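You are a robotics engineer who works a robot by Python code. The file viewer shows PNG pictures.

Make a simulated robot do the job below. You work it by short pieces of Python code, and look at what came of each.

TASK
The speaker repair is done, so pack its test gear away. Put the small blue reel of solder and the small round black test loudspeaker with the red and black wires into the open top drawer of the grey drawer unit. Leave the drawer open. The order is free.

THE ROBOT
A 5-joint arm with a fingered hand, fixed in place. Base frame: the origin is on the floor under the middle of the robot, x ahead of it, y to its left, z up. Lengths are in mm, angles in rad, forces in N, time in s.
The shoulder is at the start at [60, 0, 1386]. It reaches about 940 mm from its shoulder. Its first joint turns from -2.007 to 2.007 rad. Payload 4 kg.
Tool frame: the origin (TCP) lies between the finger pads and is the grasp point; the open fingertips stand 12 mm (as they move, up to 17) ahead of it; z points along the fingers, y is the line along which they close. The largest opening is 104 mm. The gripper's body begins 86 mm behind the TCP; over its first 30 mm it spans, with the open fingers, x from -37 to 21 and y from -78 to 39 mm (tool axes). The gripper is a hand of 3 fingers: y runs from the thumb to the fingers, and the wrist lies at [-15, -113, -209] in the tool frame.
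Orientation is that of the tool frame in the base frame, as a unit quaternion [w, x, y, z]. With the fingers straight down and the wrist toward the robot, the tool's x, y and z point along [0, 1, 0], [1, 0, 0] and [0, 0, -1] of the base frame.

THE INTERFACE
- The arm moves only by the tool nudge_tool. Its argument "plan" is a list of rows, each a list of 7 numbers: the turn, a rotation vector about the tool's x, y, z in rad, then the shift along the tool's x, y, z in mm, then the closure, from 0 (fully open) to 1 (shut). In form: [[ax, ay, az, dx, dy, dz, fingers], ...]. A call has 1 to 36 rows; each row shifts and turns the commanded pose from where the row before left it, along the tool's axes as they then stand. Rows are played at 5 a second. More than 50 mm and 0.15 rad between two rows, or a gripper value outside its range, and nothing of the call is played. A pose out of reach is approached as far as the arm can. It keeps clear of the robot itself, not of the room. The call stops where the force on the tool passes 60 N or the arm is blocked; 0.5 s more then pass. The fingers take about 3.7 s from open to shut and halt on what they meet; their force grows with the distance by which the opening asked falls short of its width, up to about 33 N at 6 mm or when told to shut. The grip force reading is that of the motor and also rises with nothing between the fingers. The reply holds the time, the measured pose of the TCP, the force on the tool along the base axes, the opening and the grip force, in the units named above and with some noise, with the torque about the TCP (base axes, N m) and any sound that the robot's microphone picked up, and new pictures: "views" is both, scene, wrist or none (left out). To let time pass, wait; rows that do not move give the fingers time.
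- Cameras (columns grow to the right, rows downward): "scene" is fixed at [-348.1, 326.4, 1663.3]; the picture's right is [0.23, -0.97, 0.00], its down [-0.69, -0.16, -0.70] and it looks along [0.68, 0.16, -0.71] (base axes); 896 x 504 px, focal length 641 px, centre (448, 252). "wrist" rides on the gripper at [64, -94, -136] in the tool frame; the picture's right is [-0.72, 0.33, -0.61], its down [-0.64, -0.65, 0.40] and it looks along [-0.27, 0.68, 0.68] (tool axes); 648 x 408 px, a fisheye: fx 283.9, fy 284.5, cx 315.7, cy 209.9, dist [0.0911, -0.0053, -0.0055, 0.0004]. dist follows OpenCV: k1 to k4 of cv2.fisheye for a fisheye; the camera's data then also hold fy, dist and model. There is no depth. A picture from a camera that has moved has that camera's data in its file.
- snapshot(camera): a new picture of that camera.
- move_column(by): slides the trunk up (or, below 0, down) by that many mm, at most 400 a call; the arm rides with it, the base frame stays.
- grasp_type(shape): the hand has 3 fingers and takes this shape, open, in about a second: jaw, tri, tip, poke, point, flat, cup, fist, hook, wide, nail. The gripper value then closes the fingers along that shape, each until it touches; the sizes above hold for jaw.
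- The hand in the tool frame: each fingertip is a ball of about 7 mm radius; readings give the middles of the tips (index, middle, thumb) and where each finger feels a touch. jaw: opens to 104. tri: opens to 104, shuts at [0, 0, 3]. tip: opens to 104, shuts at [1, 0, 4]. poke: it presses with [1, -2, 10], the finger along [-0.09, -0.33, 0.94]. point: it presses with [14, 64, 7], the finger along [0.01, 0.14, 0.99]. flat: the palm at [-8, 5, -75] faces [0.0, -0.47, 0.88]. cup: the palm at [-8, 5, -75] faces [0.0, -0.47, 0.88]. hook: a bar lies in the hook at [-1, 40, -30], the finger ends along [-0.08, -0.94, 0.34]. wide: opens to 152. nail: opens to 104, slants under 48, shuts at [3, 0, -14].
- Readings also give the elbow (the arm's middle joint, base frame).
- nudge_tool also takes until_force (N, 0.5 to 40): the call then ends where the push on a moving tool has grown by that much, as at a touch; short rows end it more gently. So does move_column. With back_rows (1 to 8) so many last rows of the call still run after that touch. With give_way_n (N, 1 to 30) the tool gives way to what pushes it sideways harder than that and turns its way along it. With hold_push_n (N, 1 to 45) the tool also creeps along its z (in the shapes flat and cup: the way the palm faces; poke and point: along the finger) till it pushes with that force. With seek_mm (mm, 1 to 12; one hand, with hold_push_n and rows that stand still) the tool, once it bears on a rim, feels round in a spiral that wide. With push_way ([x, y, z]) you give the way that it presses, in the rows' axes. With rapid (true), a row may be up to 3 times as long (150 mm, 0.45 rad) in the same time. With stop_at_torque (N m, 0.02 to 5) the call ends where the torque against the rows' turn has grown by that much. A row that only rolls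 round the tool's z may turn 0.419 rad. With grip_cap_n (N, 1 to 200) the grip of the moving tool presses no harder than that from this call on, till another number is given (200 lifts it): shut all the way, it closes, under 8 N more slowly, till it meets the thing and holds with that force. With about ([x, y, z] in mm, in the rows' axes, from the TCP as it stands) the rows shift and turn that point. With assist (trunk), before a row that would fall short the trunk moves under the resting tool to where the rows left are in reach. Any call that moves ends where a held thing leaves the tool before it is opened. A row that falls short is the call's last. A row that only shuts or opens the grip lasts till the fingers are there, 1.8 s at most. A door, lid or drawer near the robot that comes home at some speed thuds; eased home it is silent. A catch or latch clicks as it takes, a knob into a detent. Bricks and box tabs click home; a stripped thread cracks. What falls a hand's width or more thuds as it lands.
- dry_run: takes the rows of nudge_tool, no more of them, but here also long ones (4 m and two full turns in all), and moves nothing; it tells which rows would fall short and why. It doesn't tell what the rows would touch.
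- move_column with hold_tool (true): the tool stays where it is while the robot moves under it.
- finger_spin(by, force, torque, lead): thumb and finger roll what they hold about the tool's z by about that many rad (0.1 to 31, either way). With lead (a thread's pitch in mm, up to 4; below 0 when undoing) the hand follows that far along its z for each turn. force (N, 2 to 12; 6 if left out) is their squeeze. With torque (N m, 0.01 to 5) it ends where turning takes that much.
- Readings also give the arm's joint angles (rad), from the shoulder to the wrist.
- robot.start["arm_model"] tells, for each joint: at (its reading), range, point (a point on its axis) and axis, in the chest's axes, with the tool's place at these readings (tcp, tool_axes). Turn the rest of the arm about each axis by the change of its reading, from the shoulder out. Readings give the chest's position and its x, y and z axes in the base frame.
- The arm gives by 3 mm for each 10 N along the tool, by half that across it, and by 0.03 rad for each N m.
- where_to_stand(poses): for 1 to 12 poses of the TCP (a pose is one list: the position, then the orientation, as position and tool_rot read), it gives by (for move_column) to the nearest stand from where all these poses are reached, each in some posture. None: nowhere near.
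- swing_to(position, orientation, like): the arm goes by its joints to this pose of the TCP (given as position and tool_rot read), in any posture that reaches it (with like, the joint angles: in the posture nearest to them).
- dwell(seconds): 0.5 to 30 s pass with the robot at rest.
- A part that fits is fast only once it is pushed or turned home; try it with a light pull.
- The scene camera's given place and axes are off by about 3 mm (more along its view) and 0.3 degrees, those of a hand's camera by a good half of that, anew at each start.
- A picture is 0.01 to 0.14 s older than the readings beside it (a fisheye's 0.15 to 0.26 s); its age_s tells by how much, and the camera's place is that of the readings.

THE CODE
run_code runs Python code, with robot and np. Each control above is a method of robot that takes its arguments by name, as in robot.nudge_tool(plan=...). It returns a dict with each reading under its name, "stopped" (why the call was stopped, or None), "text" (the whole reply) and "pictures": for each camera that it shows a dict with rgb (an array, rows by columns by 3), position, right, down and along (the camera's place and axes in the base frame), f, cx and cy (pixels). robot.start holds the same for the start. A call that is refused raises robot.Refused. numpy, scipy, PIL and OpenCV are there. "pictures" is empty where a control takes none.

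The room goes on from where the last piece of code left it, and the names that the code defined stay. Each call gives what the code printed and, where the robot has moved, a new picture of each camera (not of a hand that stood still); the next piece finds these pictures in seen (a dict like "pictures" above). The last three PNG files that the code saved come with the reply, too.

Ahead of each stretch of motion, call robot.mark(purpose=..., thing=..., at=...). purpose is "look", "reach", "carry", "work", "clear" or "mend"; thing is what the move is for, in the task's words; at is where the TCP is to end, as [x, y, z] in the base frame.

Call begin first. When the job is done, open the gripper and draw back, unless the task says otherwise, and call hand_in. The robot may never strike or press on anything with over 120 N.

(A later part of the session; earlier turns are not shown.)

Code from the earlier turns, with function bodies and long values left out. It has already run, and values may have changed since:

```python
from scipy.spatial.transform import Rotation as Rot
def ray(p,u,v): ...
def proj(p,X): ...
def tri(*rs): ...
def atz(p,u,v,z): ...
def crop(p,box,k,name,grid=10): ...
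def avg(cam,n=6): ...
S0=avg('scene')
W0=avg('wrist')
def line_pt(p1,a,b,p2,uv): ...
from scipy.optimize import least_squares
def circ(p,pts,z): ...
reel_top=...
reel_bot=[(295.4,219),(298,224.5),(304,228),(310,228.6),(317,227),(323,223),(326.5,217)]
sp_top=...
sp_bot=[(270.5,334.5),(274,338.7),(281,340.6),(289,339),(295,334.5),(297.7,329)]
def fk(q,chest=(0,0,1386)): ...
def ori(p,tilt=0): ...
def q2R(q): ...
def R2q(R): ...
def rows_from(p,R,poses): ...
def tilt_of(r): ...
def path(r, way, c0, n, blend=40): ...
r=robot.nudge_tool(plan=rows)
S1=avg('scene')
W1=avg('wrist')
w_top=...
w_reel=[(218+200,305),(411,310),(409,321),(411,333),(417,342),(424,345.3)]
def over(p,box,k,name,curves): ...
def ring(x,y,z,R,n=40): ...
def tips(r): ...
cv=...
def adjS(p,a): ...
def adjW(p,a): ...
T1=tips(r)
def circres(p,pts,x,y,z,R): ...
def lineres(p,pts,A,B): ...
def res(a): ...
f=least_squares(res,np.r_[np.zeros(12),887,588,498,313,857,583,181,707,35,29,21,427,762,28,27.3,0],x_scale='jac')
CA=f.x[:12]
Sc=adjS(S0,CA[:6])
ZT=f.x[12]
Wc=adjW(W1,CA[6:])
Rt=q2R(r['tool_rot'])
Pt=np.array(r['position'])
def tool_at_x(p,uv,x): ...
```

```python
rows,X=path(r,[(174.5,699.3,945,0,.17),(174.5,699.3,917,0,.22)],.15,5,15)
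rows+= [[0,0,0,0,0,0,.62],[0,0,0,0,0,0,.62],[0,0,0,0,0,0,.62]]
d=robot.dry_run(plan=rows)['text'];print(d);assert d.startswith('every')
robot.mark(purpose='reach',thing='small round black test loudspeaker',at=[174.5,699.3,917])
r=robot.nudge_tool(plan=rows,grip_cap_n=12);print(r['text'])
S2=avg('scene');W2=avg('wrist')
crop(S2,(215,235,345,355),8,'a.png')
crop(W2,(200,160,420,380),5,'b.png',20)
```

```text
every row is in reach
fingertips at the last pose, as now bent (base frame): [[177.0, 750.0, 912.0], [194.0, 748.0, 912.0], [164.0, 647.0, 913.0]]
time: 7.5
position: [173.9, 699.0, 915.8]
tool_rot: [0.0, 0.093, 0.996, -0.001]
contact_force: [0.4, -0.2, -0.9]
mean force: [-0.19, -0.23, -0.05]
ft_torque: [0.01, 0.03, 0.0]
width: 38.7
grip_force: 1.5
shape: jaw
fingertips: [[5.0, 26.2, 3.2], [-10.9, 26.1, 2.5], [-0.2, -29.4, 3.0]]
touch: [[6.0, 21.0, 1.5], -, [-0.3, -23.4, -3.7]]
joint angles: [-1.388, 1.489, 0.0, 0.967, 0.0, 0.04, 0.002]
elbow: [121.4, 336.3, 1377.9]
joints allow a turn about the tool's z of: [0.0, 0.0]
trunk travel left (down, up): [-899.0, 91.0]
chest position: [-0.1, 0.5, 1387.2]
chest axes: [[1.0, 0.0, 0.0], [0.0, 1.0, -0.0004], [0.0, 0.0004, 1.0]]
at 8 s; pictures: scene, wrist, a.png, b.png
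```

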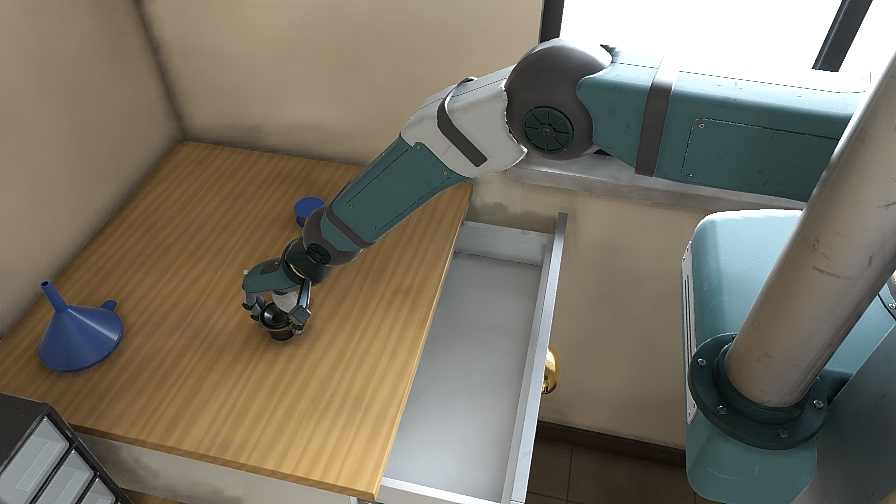

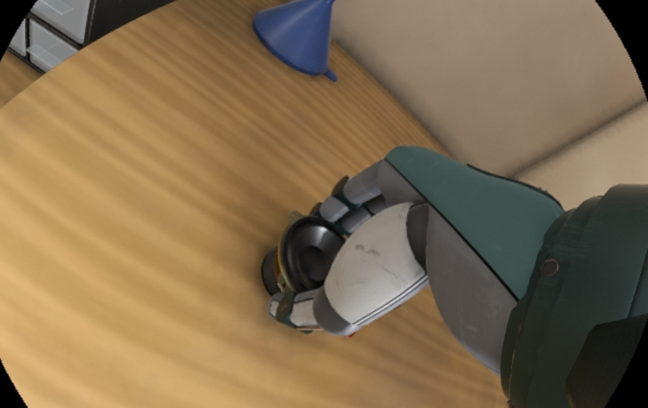

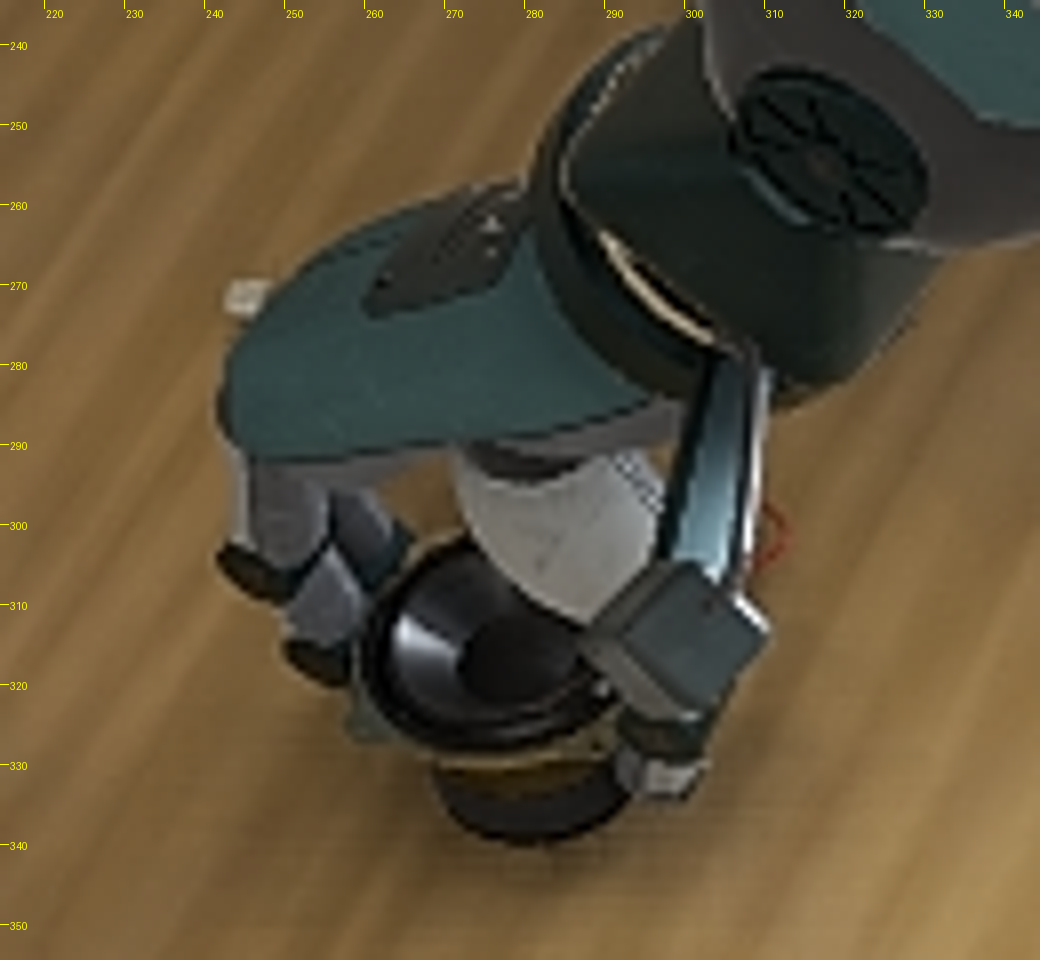

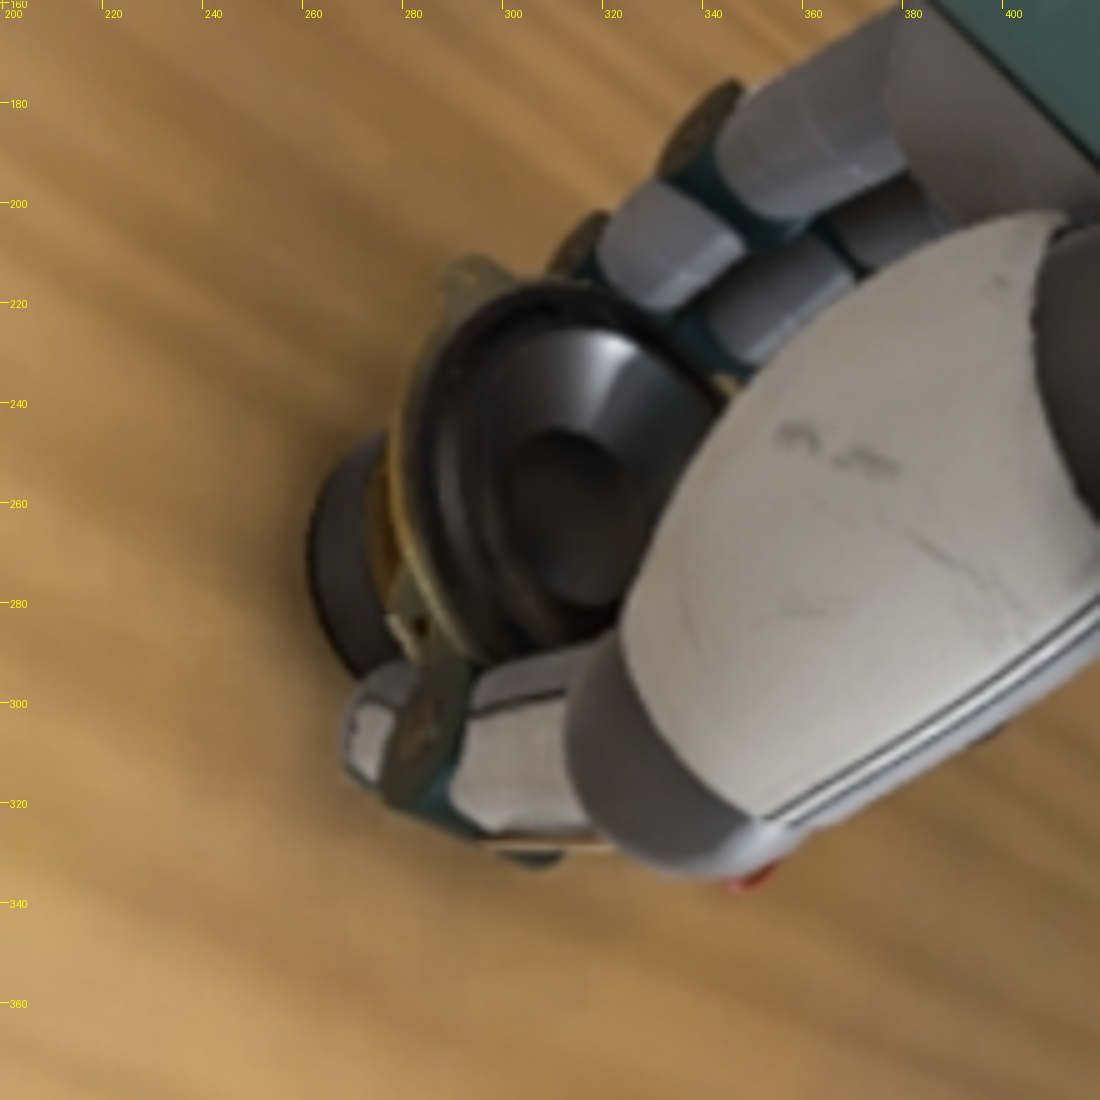

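```python
r=robot.nudge_tool(plan=[[0,0,0,0,0,0,.8]]*3,grip_cap_n=12);print(r['text'])
rg=r
if r['grip_force']>7 and r['width']>28:
    rows,X=path(r,[(174.5,699,950,0,.8),(180,690,985,0,.8)],.8,6,20)
    robot.mark(purpose='carry',thing='small round black test loudspeaker',at=[250,410,778])
    r=robot.nudge_tool(plan=rows);print(r['text'])
S3=avg('scene');W3=avg('wrist')
crop(S3,(205,205,355,355),7,'a.png')
crop(W3,(180,160,420,400),5,'b.png',20)
```

```text
time: 8.4
position: [173.8, 698.9, 915.6]
tool_rot: [-0.001, 0.093, 0.996, -0.001]
contact_force: [0.0, -0.4, 0.3]
mean force: [0.17, -0.11, 0.1]
ft_torque: [-0.04, -0.02, 0.02]
width: 37.5
grip_force: 11.7
shape: jaw
fingertips: [[5.6, 24.6, 4.3], [-10.8, 25.1, 3.1], [1.6, -26.2, 3.6]]
touch: [[5.9, 21.3, 2.1], [-9.1, 19.9, 0.8], [0.2, -21.9, -1.2]]
joint angles: [-1.388, 1.491, 0.0, 0.967, 0.0, 0.04, 0.002]
elbow: [121.4, 336.3, 1377.9]
joints allow a turn about the tool's z of: [0.0, 0.0]
trunk travel left (down, up): [-899.0, 91.0]
chest position: [-0.1, 0.6, 1387.2]
chest axes: [[1.0, 0.0, 0.0], [0.0, 1.0, -0.0004], [0.0, 0.0004, 1.0]]
time: 10.1
position: [179.3, 689.6, 983.3]
tool_rot: [0.002, 0.094, 0.996, 0.001]
contact_force: [-0.6, -0.7, -1.4]
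ft_torque: [0.03, 0.01, -0.03]
width: 37.7
grip_force: 11.6
shape: jaw
fingertips: [[5.6, 24.6, 4.3], [-10.8, 25.1, 3.1], [1.6, -26.2, 3.6]]
touch: [[5.7, 21.3, 1.2], [-9.5, 20.1, 1.5], [-0.1, -21.7, -0.8]]
joint angles: [-1.379, 1.278, 0.0, 1.194, 0.0, 0.021, -0.007]
elbow: [125.8, 329.3, 1448.5]
joints allow a turn about the tool's z of: [0.0, 0.0]
trunk travel left (down, up): [-899.0, 91.0]
chest position: [-0.0, 0.6, 1387.2]
chest axes: [[1.0, 0.0, -0.0001], [0.0, 1.0, -0.0004], [0.0001, 0.0004, 1.0]]
at 10 s; pictures: scene, wrist, a.png, b.png
```

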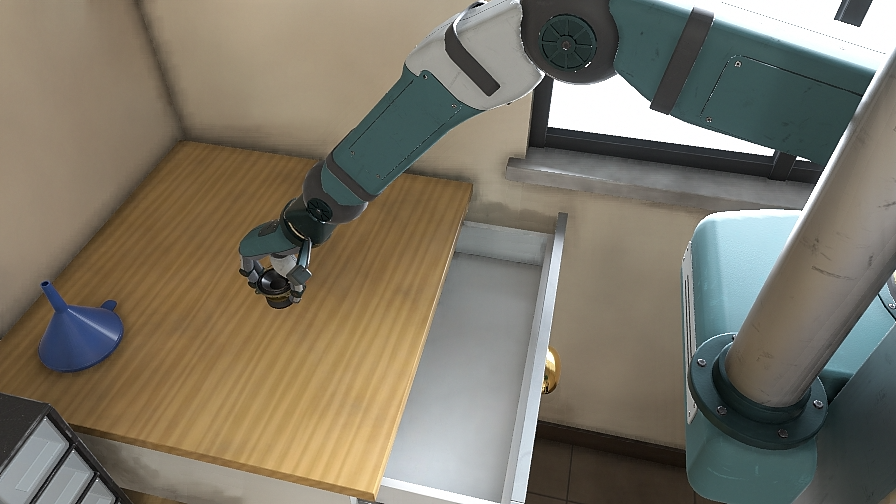

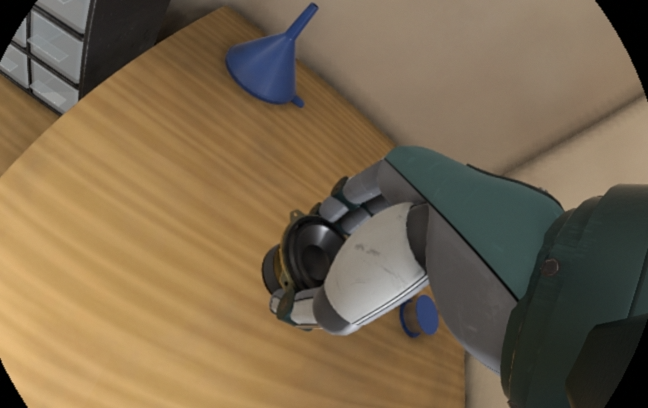

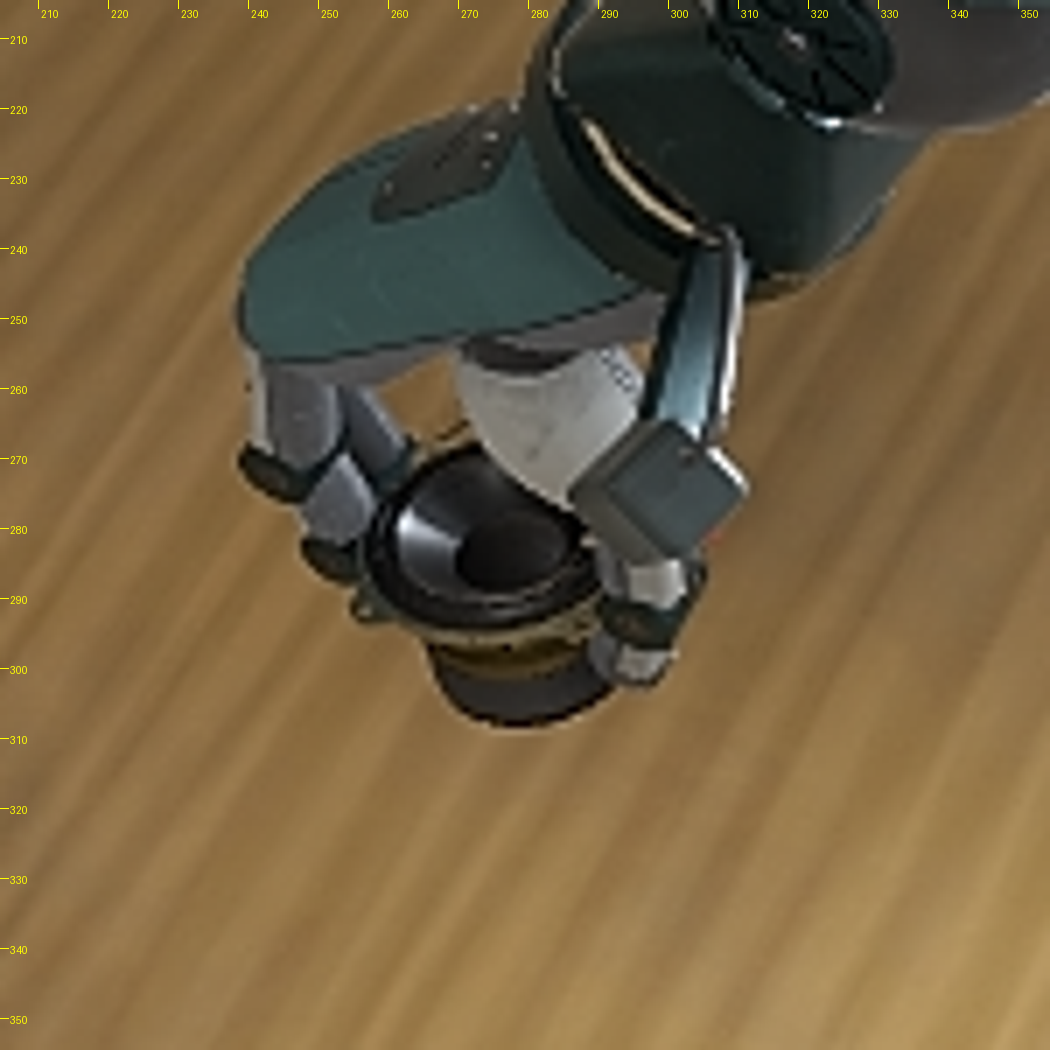

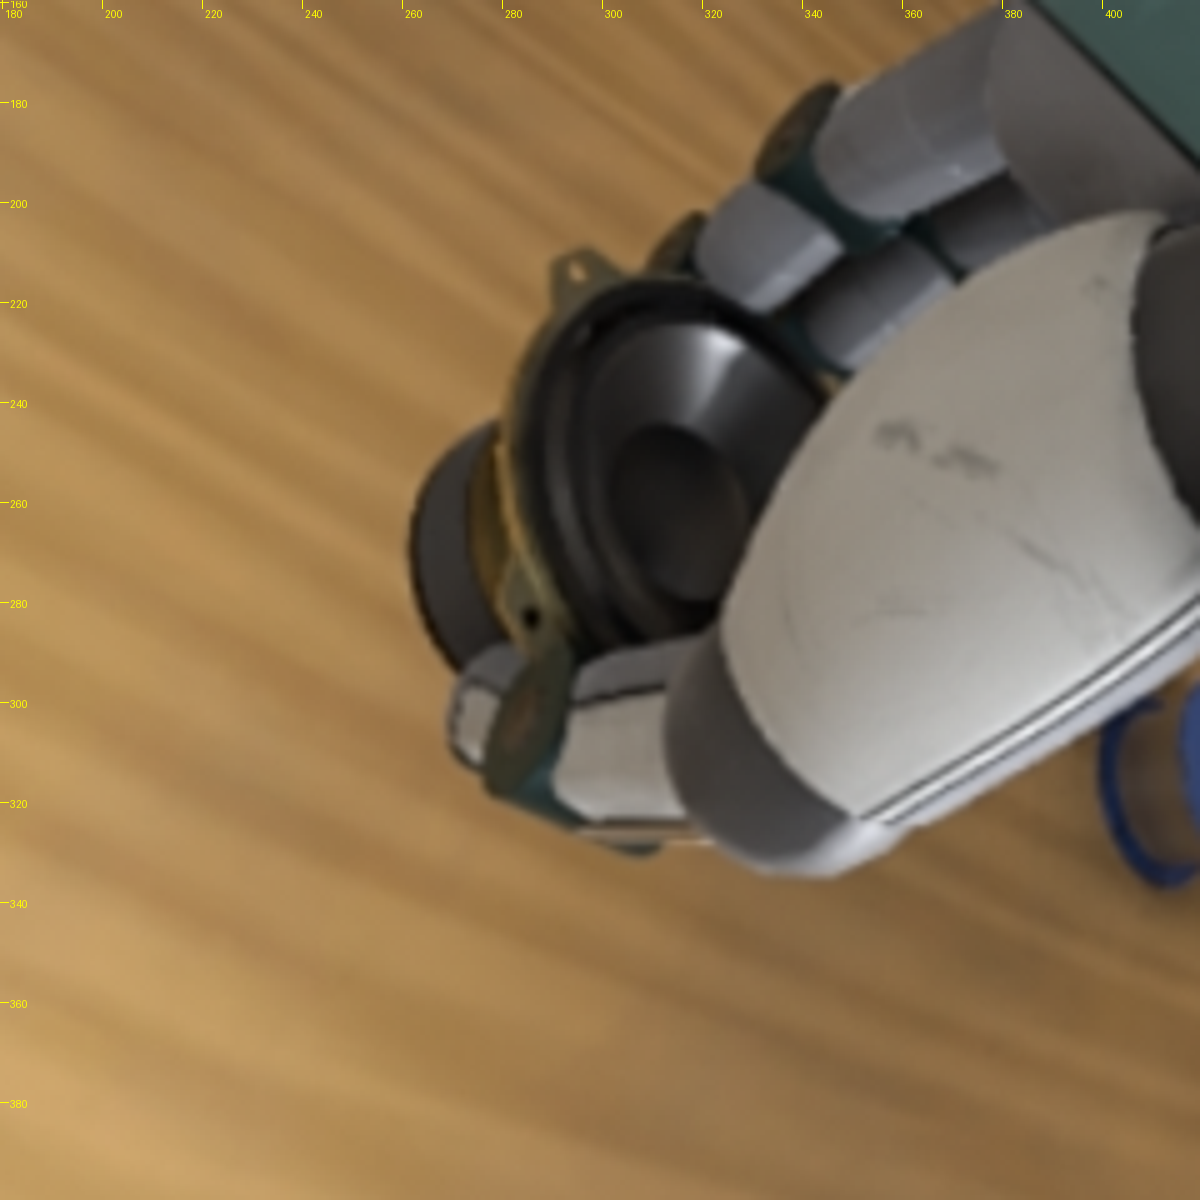

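```python
rows,X=path(r,[(205,620,1065,0,.8),(260,412,1080,0,.8)],.8,14,70)
d=robot.dry_run(plan=rows)['text'];print(d);assert d.startswith('every')
robot.mark(purpose='carry',thing='small round black test loudspeaker',at=[240,412,776])
r=robot.nudge_tool(plan=rows);print(r['text'])
S4=avg('scene');W4=avg('wrist')
crop(S4,(380,110,580,350),5,'a.png',20)
crop(W4,(180,160,420,400),5,'b.png',20)
```

```text
every row is in reach
fingertips at the last pose, as now bent (base frame): [[266.0, 436.0, 1078.0], [281.0, 428.0, 1079.0], [247.0, 389.0, 1079.0]]
time: 13.2
position: [259.4, 413.4, 1080.8]
tool_rot: [-0.001, 0.242, 0.97, -0.002]
contact_force: [-0.9, -0.8, -1.9]
ft_torque: [0.05, -0.01, 0.03]
width: 37.7
grip_force: 12.1
shape: jaw
fingertips: [[5.6, 24.6, 4.3], [-10.8, 25.1, 3.1], [1.6, -26.2, 3.6]]
touch: [[6.6, 20.6, 2.0], [-10.1, 20.2, 1.4], [-0.5, -22.0, -1.0]]
joint angles: [-1.086, 0.66, 0.0, 2.279, 0.0, -0.442, 0.003]
elbow: [167.0, 207.6, 1630.3]
joints allow a turn about the tool's z of: [0.0, 0.0]
trunk travel left (down, up): [-899.0, 91.0]
chest position: [-0.0, 0.3, 1387.2]
chest axes: [[1.0, 0.0, -0.0001], [0.0, 1.0, -0.0002], [0.0001, 0.0002, 1.0]]
at 15 s; pictures: scene, wrist, a.png, b.png
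```

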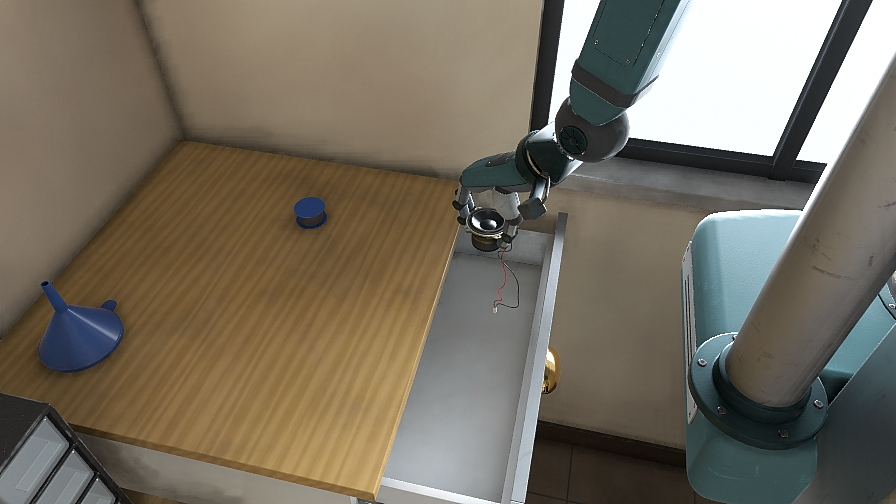

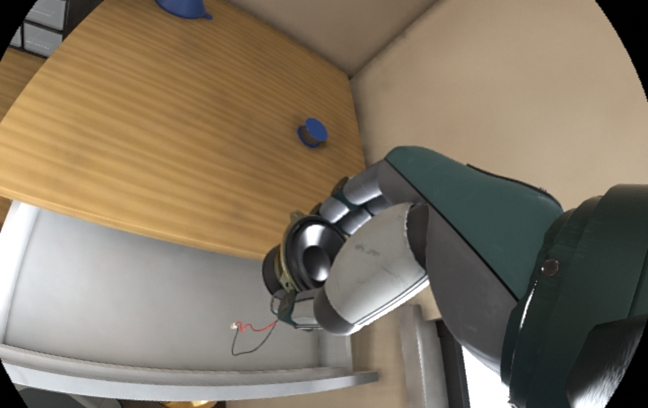

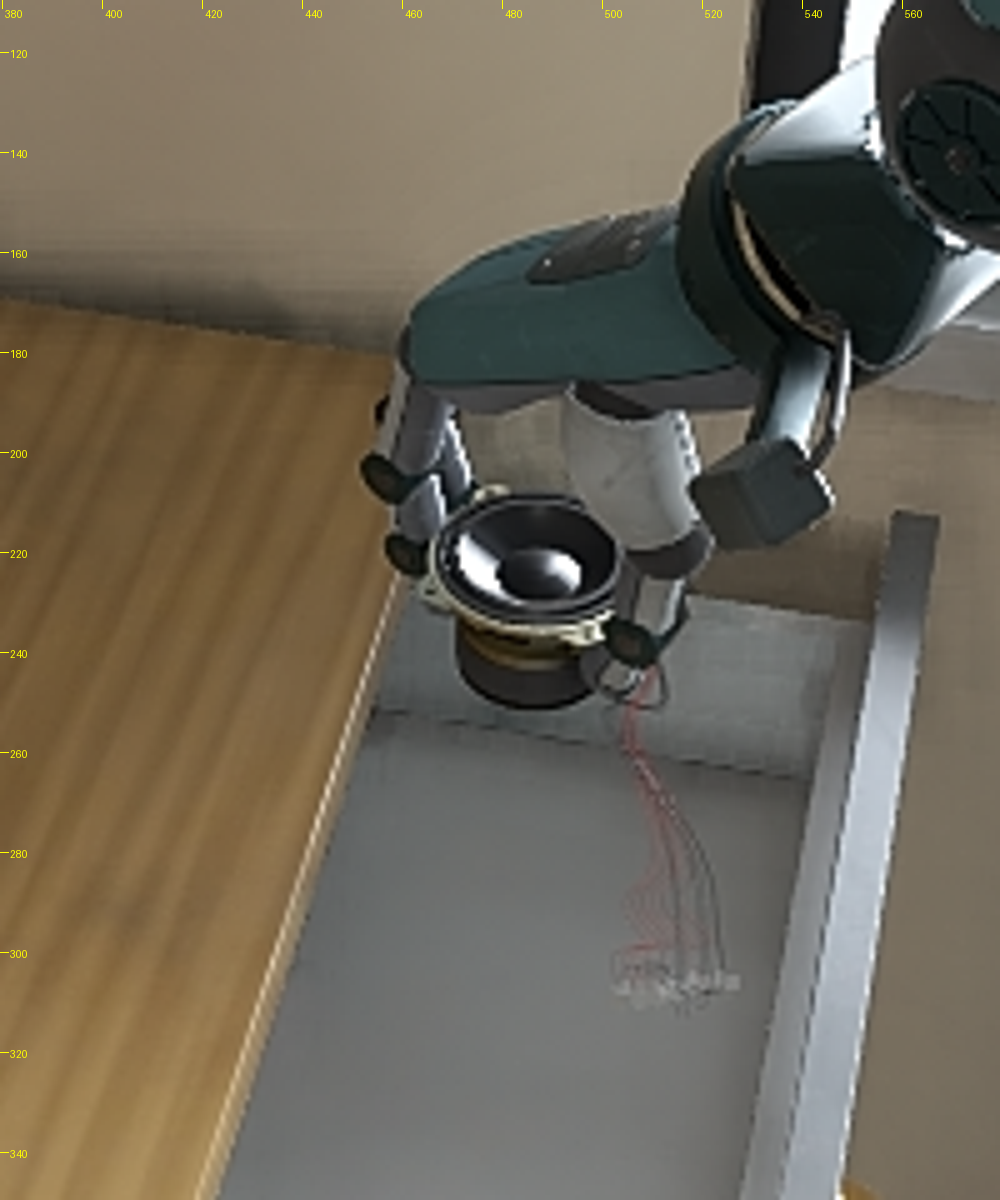

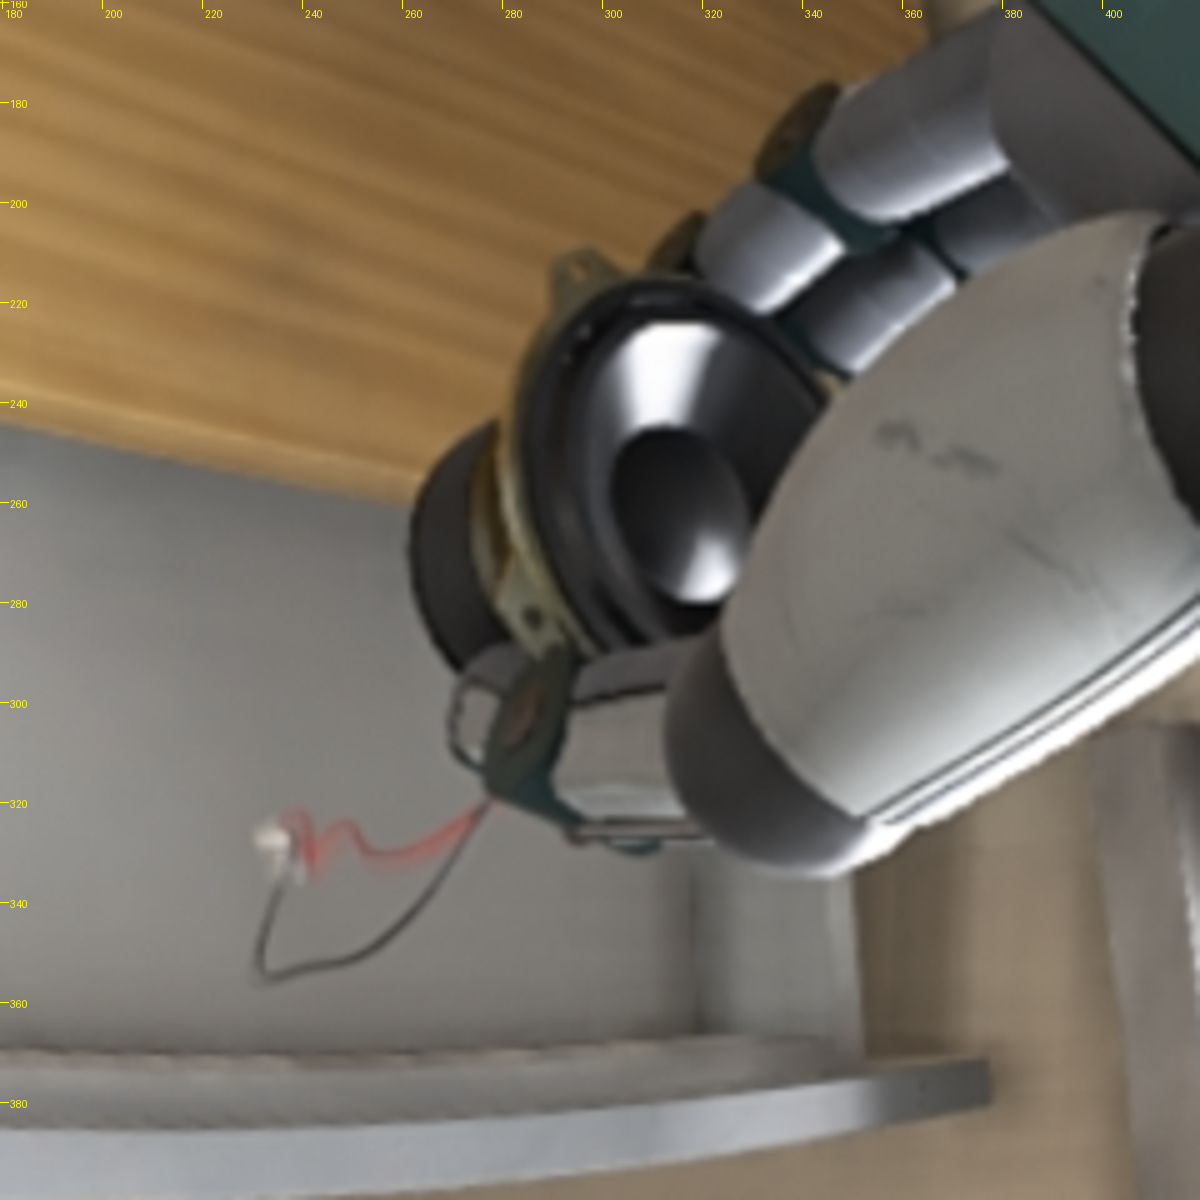

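```python
S4=adjS(avg('scene',3),CA[:6]);W4=adjW(avg('wrist',3),CA[6:])
print('plug',tri(ray(S4,495,311),ray(W4,233,326)))
print('loop',tri(ray(S4,518,306),ray(W4,233,355)))
print('front corner',tri(ray(S4,567.5,212.6),ray(W4,377.5,380)),tri(ray(S4,558,211.3),ray(W4,377,370.5)))
print('floor corner',tri(ray(S4,540,265),ray(W4,319,364)))
def seg(a,b,n=40): return list(np.linspace(a,b,n))
cv=[(seg((-35,491.5,893),(579,491.5,893)),'red'),(seg((-25,308.5,865.5),(567,308.5,865.5)),'red'),(seg((-25,326.5,865.5),(567,326.5,865.5)),'red'),
(seg((16,338,830),(531,338,830))+seg((16,338,830),(16,520,830),15)+seg((531,338,830),(531,520,830),15),'cyan'),
(seg((16,338,752),(531,338,752))+seg((16,338,752),(16,520,752),15)+seg((531,338,752),(531,520,752),15),'lime'),
(ring(419.4,751.5,893,27,20),'lime'),(ring(419.4,751.5,920,27,20),'red')]
over(W4,(0,100,400,408),4,'a.png',cv);over(S4,(350,170,600,504),4,'b.png',cv);over(W4,(285,105,345,160),14,'c.png',cv)
```

```text
plug (array([302.4, 397.4, 868.8]), [0.6, 0.6])
loop (array([286.8, 361.3, 909.4]), [0.5, 0.5])
front corner (array([569.3, 308. , 863.2]), [0.4, 0.4]) (array([557.8, 325.6, 873.4]), [0.0, 0.0])
floor corner (array([515.8, 342.7, 768.7]), [0.2, 0.2])
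at 16 s; pictures: a.png, b.png, c.png
```

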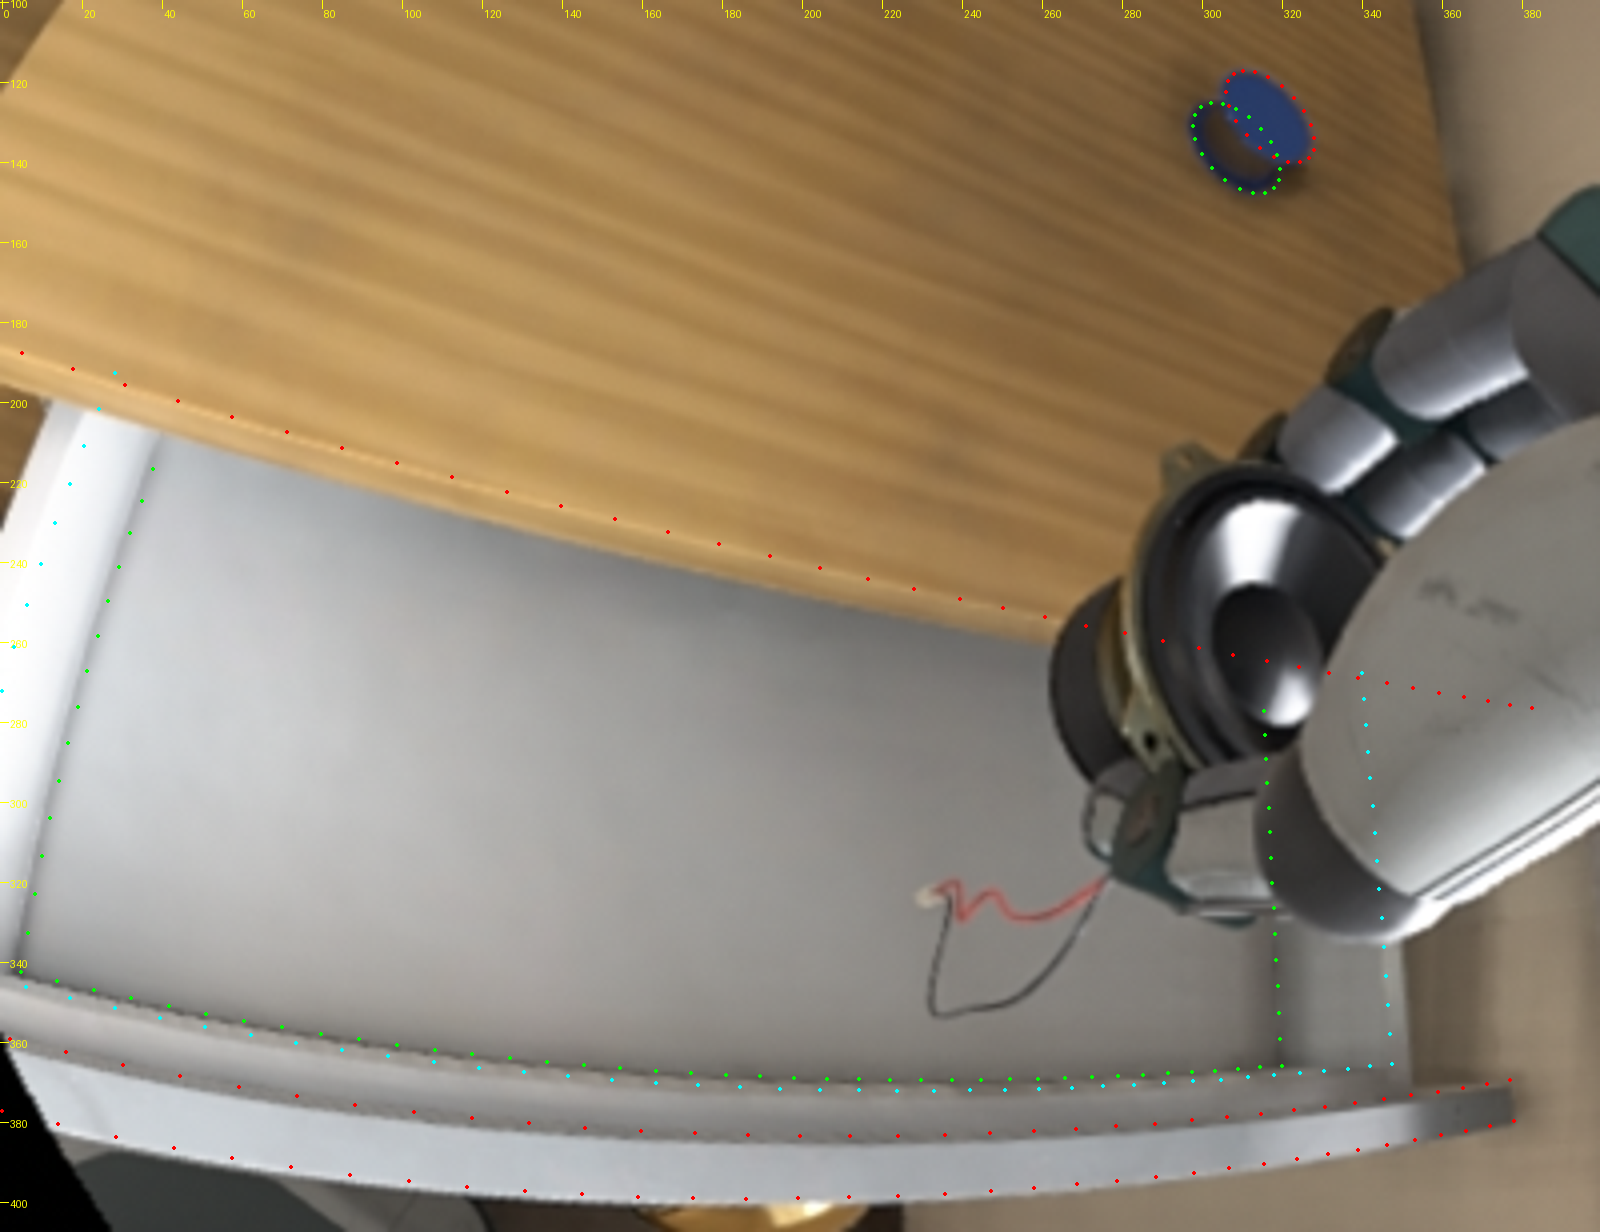

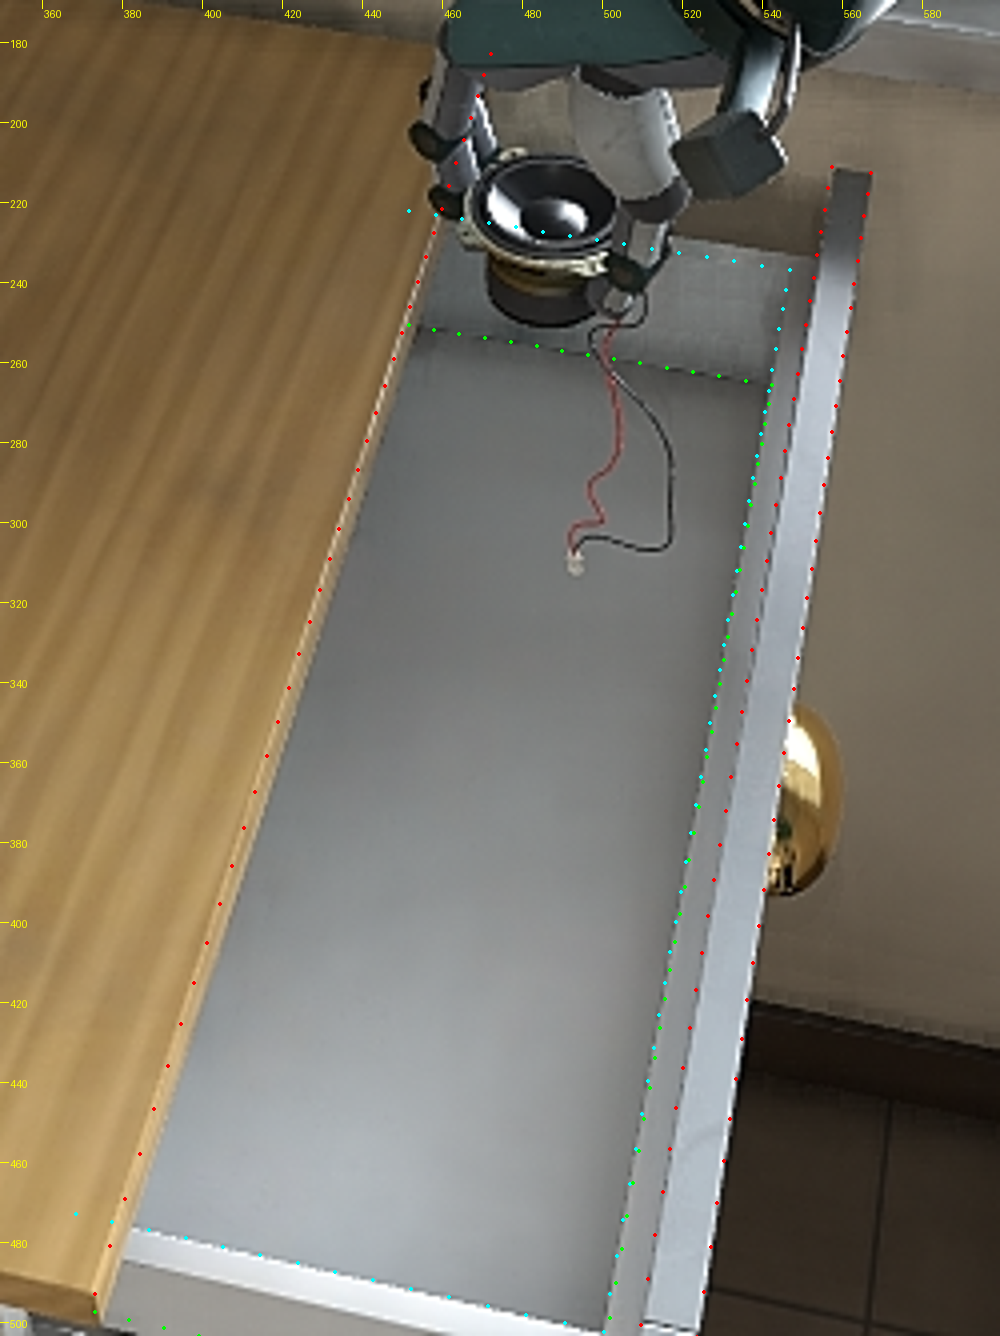

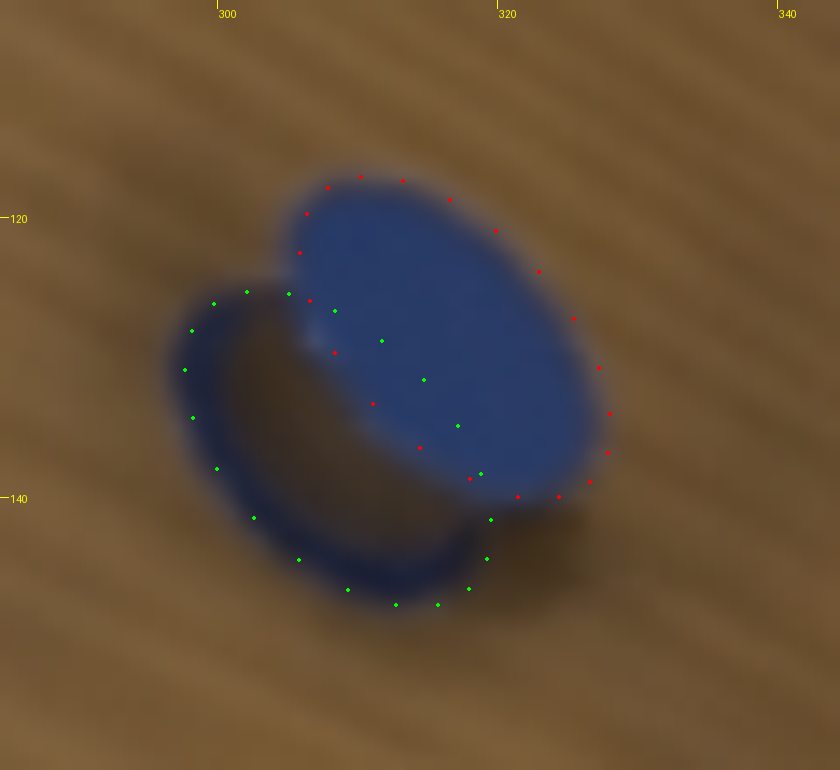

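```python
rows,X=path(r,[(257,416,960,0,.8),(168,414,845,0,.8),(165,414,798,0,.8)],.8,14,45)
d=robot.dry_run(plan=rows)['text'];print(d);assert d.startswith('every')
robot.mark(purpose='carry',thing='small round black test loudspeaker',at=[165,414,776])
r=robot.nudge_tool(plan=rows);print(r['text'])
S5=avg('scene',2);W5=avg('wrist',2)
crop(S5,(380,300,580,500),5,'a.png',20)
```

```text
every row is in reach
fingertips at the last pose, as now bent (base frame): [[167.0, 438.0, 795.0], [182.0, 435.0, 796.0], [158.0, 387.0, 796.0]]
time: 19.3
position: [166.5, 414.2, 798.9]
tool_rot: [0.002, 0.142, 0.99, 0.004]
contact_force: [0.3, -0.2, -0.9]
ft_torque: [0.02, 0.01, 0.01]
width: 36.5
grip_force: 11.5
shape: jaw
fingertips: [[5.0, 23.9, 4.2], [-11.1, 24.8, 3.0], [-0.5, -27.4, 2.8]]
touch: [[5.5, 20.1, 1.6], [-10.5, 20.6, 1.0], [-0.2, -23.0, -2.0]]
joint angles: [-1.285, 1.525, 0.0, 1.801, 0.0, -0.841, -0.003]
elbow: [156.8, 326.3, 1364.3]
joints allow a turn about the tool's z of: [0.0, 0.0]
trunk travel left (down, up): [-899.0, 91.0]
chest position: [-0.1, 0.4, 1387.2]
chest axes: [[1.0, 0.0, 0.0], [0.0, 1.0, -0.0003], [0.0, 0.0003, 1.0]]
at 19 s; pictures: scene, wrist, a.png
```

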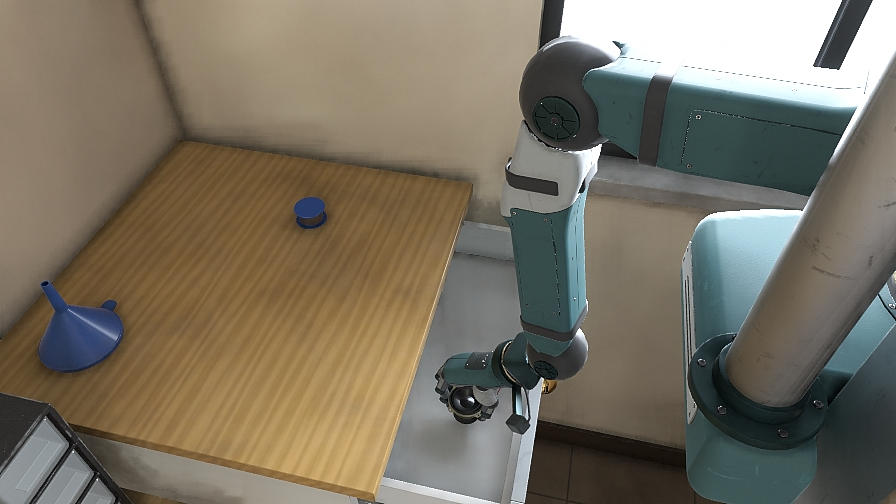

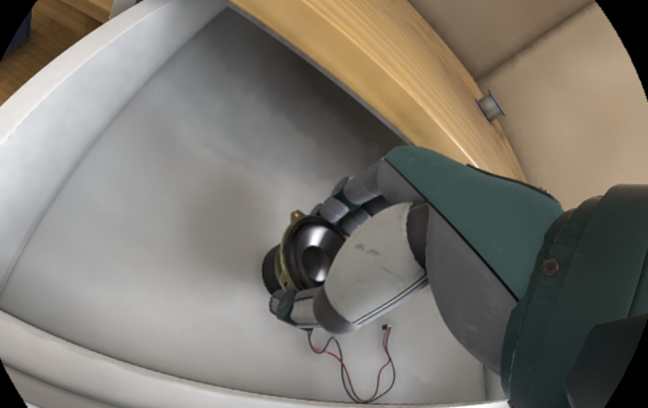

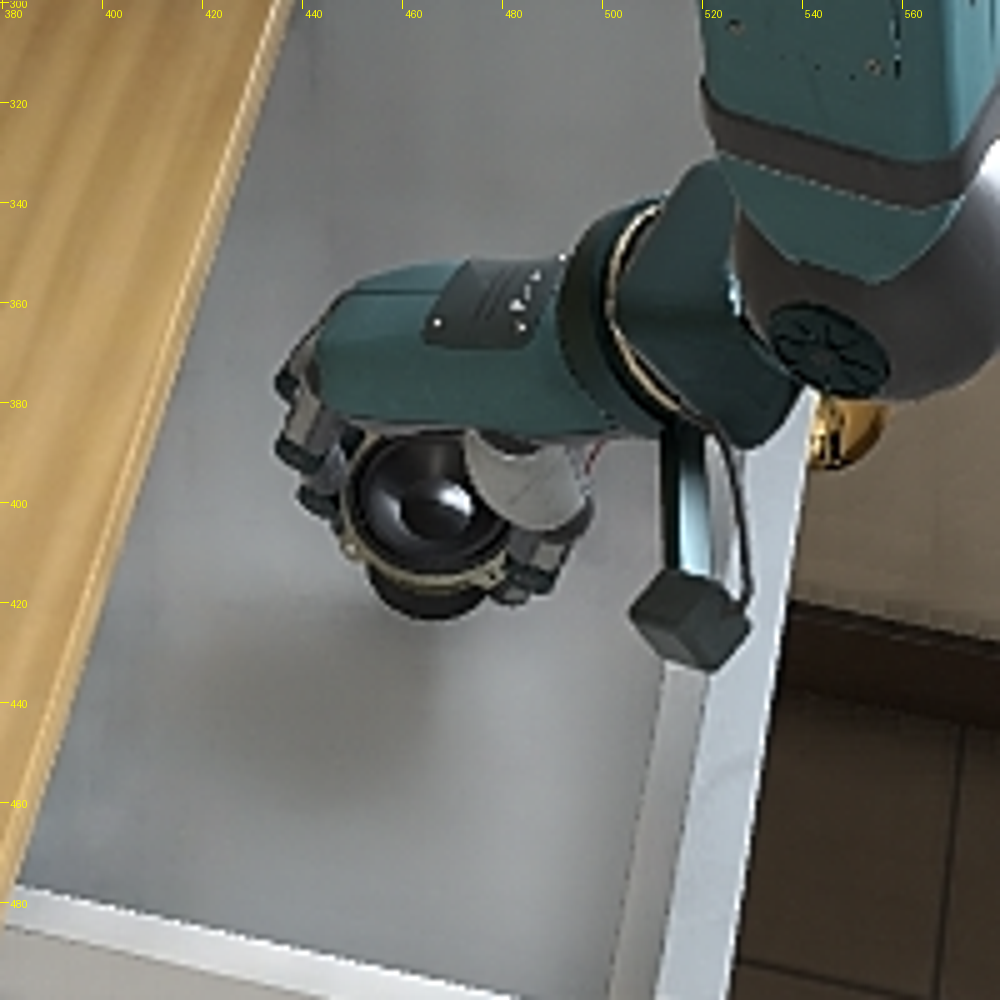

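```python
r=robot.nudge_tool(plan=[[0,0,0,0,0,5,.8]]*3+[[0,0,0,0,0,2,.8]]*9,until_force=2.5);print(r['text'])
```

```text
time: 21.2
position: [165.3, 414.3, 778.5]
tool_rot: [0.002, 0.142, 0.99, 0.004]
contact_force: [0.1, -1.1, -0.9]
ft_torque: [-0.01, 0.0, 0.01]
width: 36.5
grip_force: 12.1
shape: jaw
fingertips: [[5.0, 23.9, 4.2], [-11.1, 24.8, 3.0], [0.0, -26.7, 3.0]]
touch: [[5.0, 19.5, 2.2], [-10.8, 20.1, 1.1], [0.0, -22.0, -1.6]]
joint angles: [-1.286, 1.587, 0.0, 1.735, 0.0, -0.836, -0.002]
elbow: [154.9, 327.1, 1343.3]
joints allow a turn about the tool's z of: [0.0, 0.0]
trunk travel left (down, up): [-899.0, 91.0]
chest position: [-0.1, 0.3, 1387.2]
chest axes: [[1.0, 0.0, 0.0], [0.0, 1.0, -0.0002], [0.0, 0.0002, 1.0]]
stopped in row 7: the force on the tool changed by as much as was asked; the commanded pose now lies on the row's line, as far along as the tool got
at 21 s; pictures: scene, wrist
```

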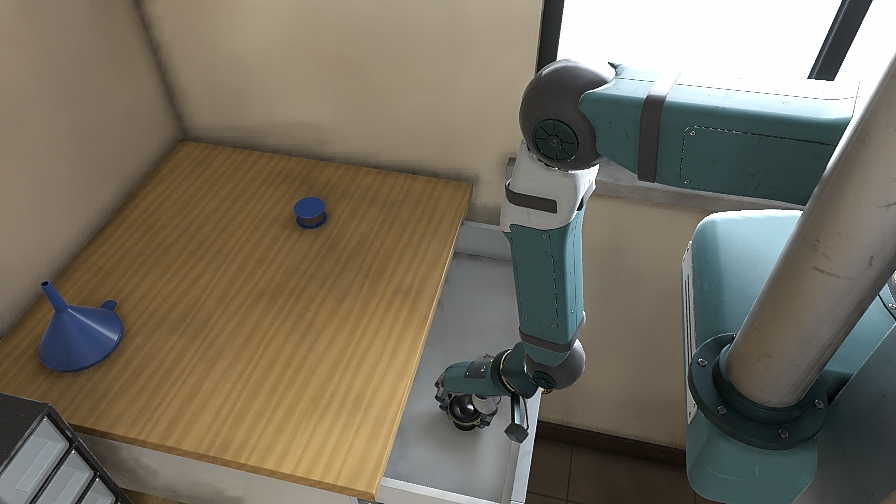

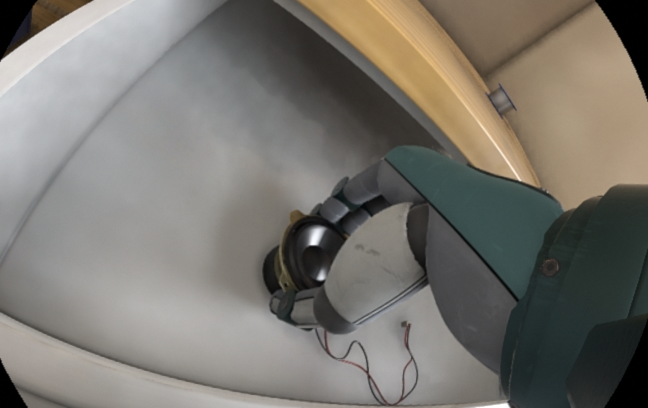

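```python
robot.mark(purpose='clear',thing='small round black test loudspeaker',at=[165,414,940])
r=robot.nudge_tool(plan=[[0,0,0,0,0,0,.25]]);print(r['text'])
assert r['width']>72
rows,X=path(r,[(165.3,414.3,960,0,.25),(300,595,980,np.radians(7),.2)],.25,13,50)
d=robot.dry_run(plan=rows)['text'];print(d);assert d.startswith('every')
robot.mark(purpose='clear',thing='small round black test loudspeaker',at=[300,595,980])
r=robot.nudge_tool(plan=rows);print(r['text'])
S6=avg('scene',3)
crop(S6,(400,320,560,470),6,'a.png',20)
```

```text
time: 22.3
position: [165.3, 414.0, 778.4]
tool_rot: [0.002, 0.142, 0.99, 0.004]
contact_force: [0.2, -0.4, 0.1]
mean force: [-0.23, 0.15, -0.69]
ft_torque: [0.01, 0.04, 0.03]
width: 77.4
grip_force: 0.0
shape: jaw
fingertips: [[6.1, 46.0, 3.7], [-11.4, 46.0, 3.5], [0.3, -47.4, 3.3]]
joint angles: [-1.285, 1.587, 0.0, 1.737, 0.0, -0.836, -0.002]
elbow: [154.9, 327.1, 1343.3]
joints allow a turn about the tool's z of: [0.0, 0.0]
trunk travel left (down, up): [-899.0, 91.0]
chest position: [-0.1, 0.4, 1387.2]
chest axes: [[1.0, 0.0, 0.0], [0.0, 1.0, -0.0003], [0.0, 0.0003, 1.0]]
every row is in reach
fingertips at the last pose, as now bent (base frame): [[313.0, 640.0, 983.0], [329.0, 634.0, 983.0], [282.0, 553.0, 973.0]]
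time: 25.5
position: [301.0, 597.5, 979.9]
tool_rot: [0.012, 0.201, 0.978, 0.058]
contact_force: [-0.2, -0.2, 1.0]
ft_torque: [0.0, 0.02, 0.0]
width: 82.1
grip_force: 0.1
shape: jaw
fingertips: [[6.2, 48.3, 4.3], [-10.7, 47.4, 4.2], [-0.4, -49.2, 2.7]]
joint angles: [-1.164, 1.169, 0.0, 1.555, 0.0, -0.346, 0.0]
elbow: [189.1, 300.5, 1483.8]
joints allow a turn about the tool's z of: [0.0, 0.0]
trunk travel left (down, up): [-899.0, 91.0]
chest position: [-0.1, 0.4, 1387.2]
chest axes: [[1.0, 0.0, 0.0], [0.0, 1.0, -0.0002], [0.0, 0.0002, 1.0]]
at 26 s; pictures: scene, wrist, a.png
```

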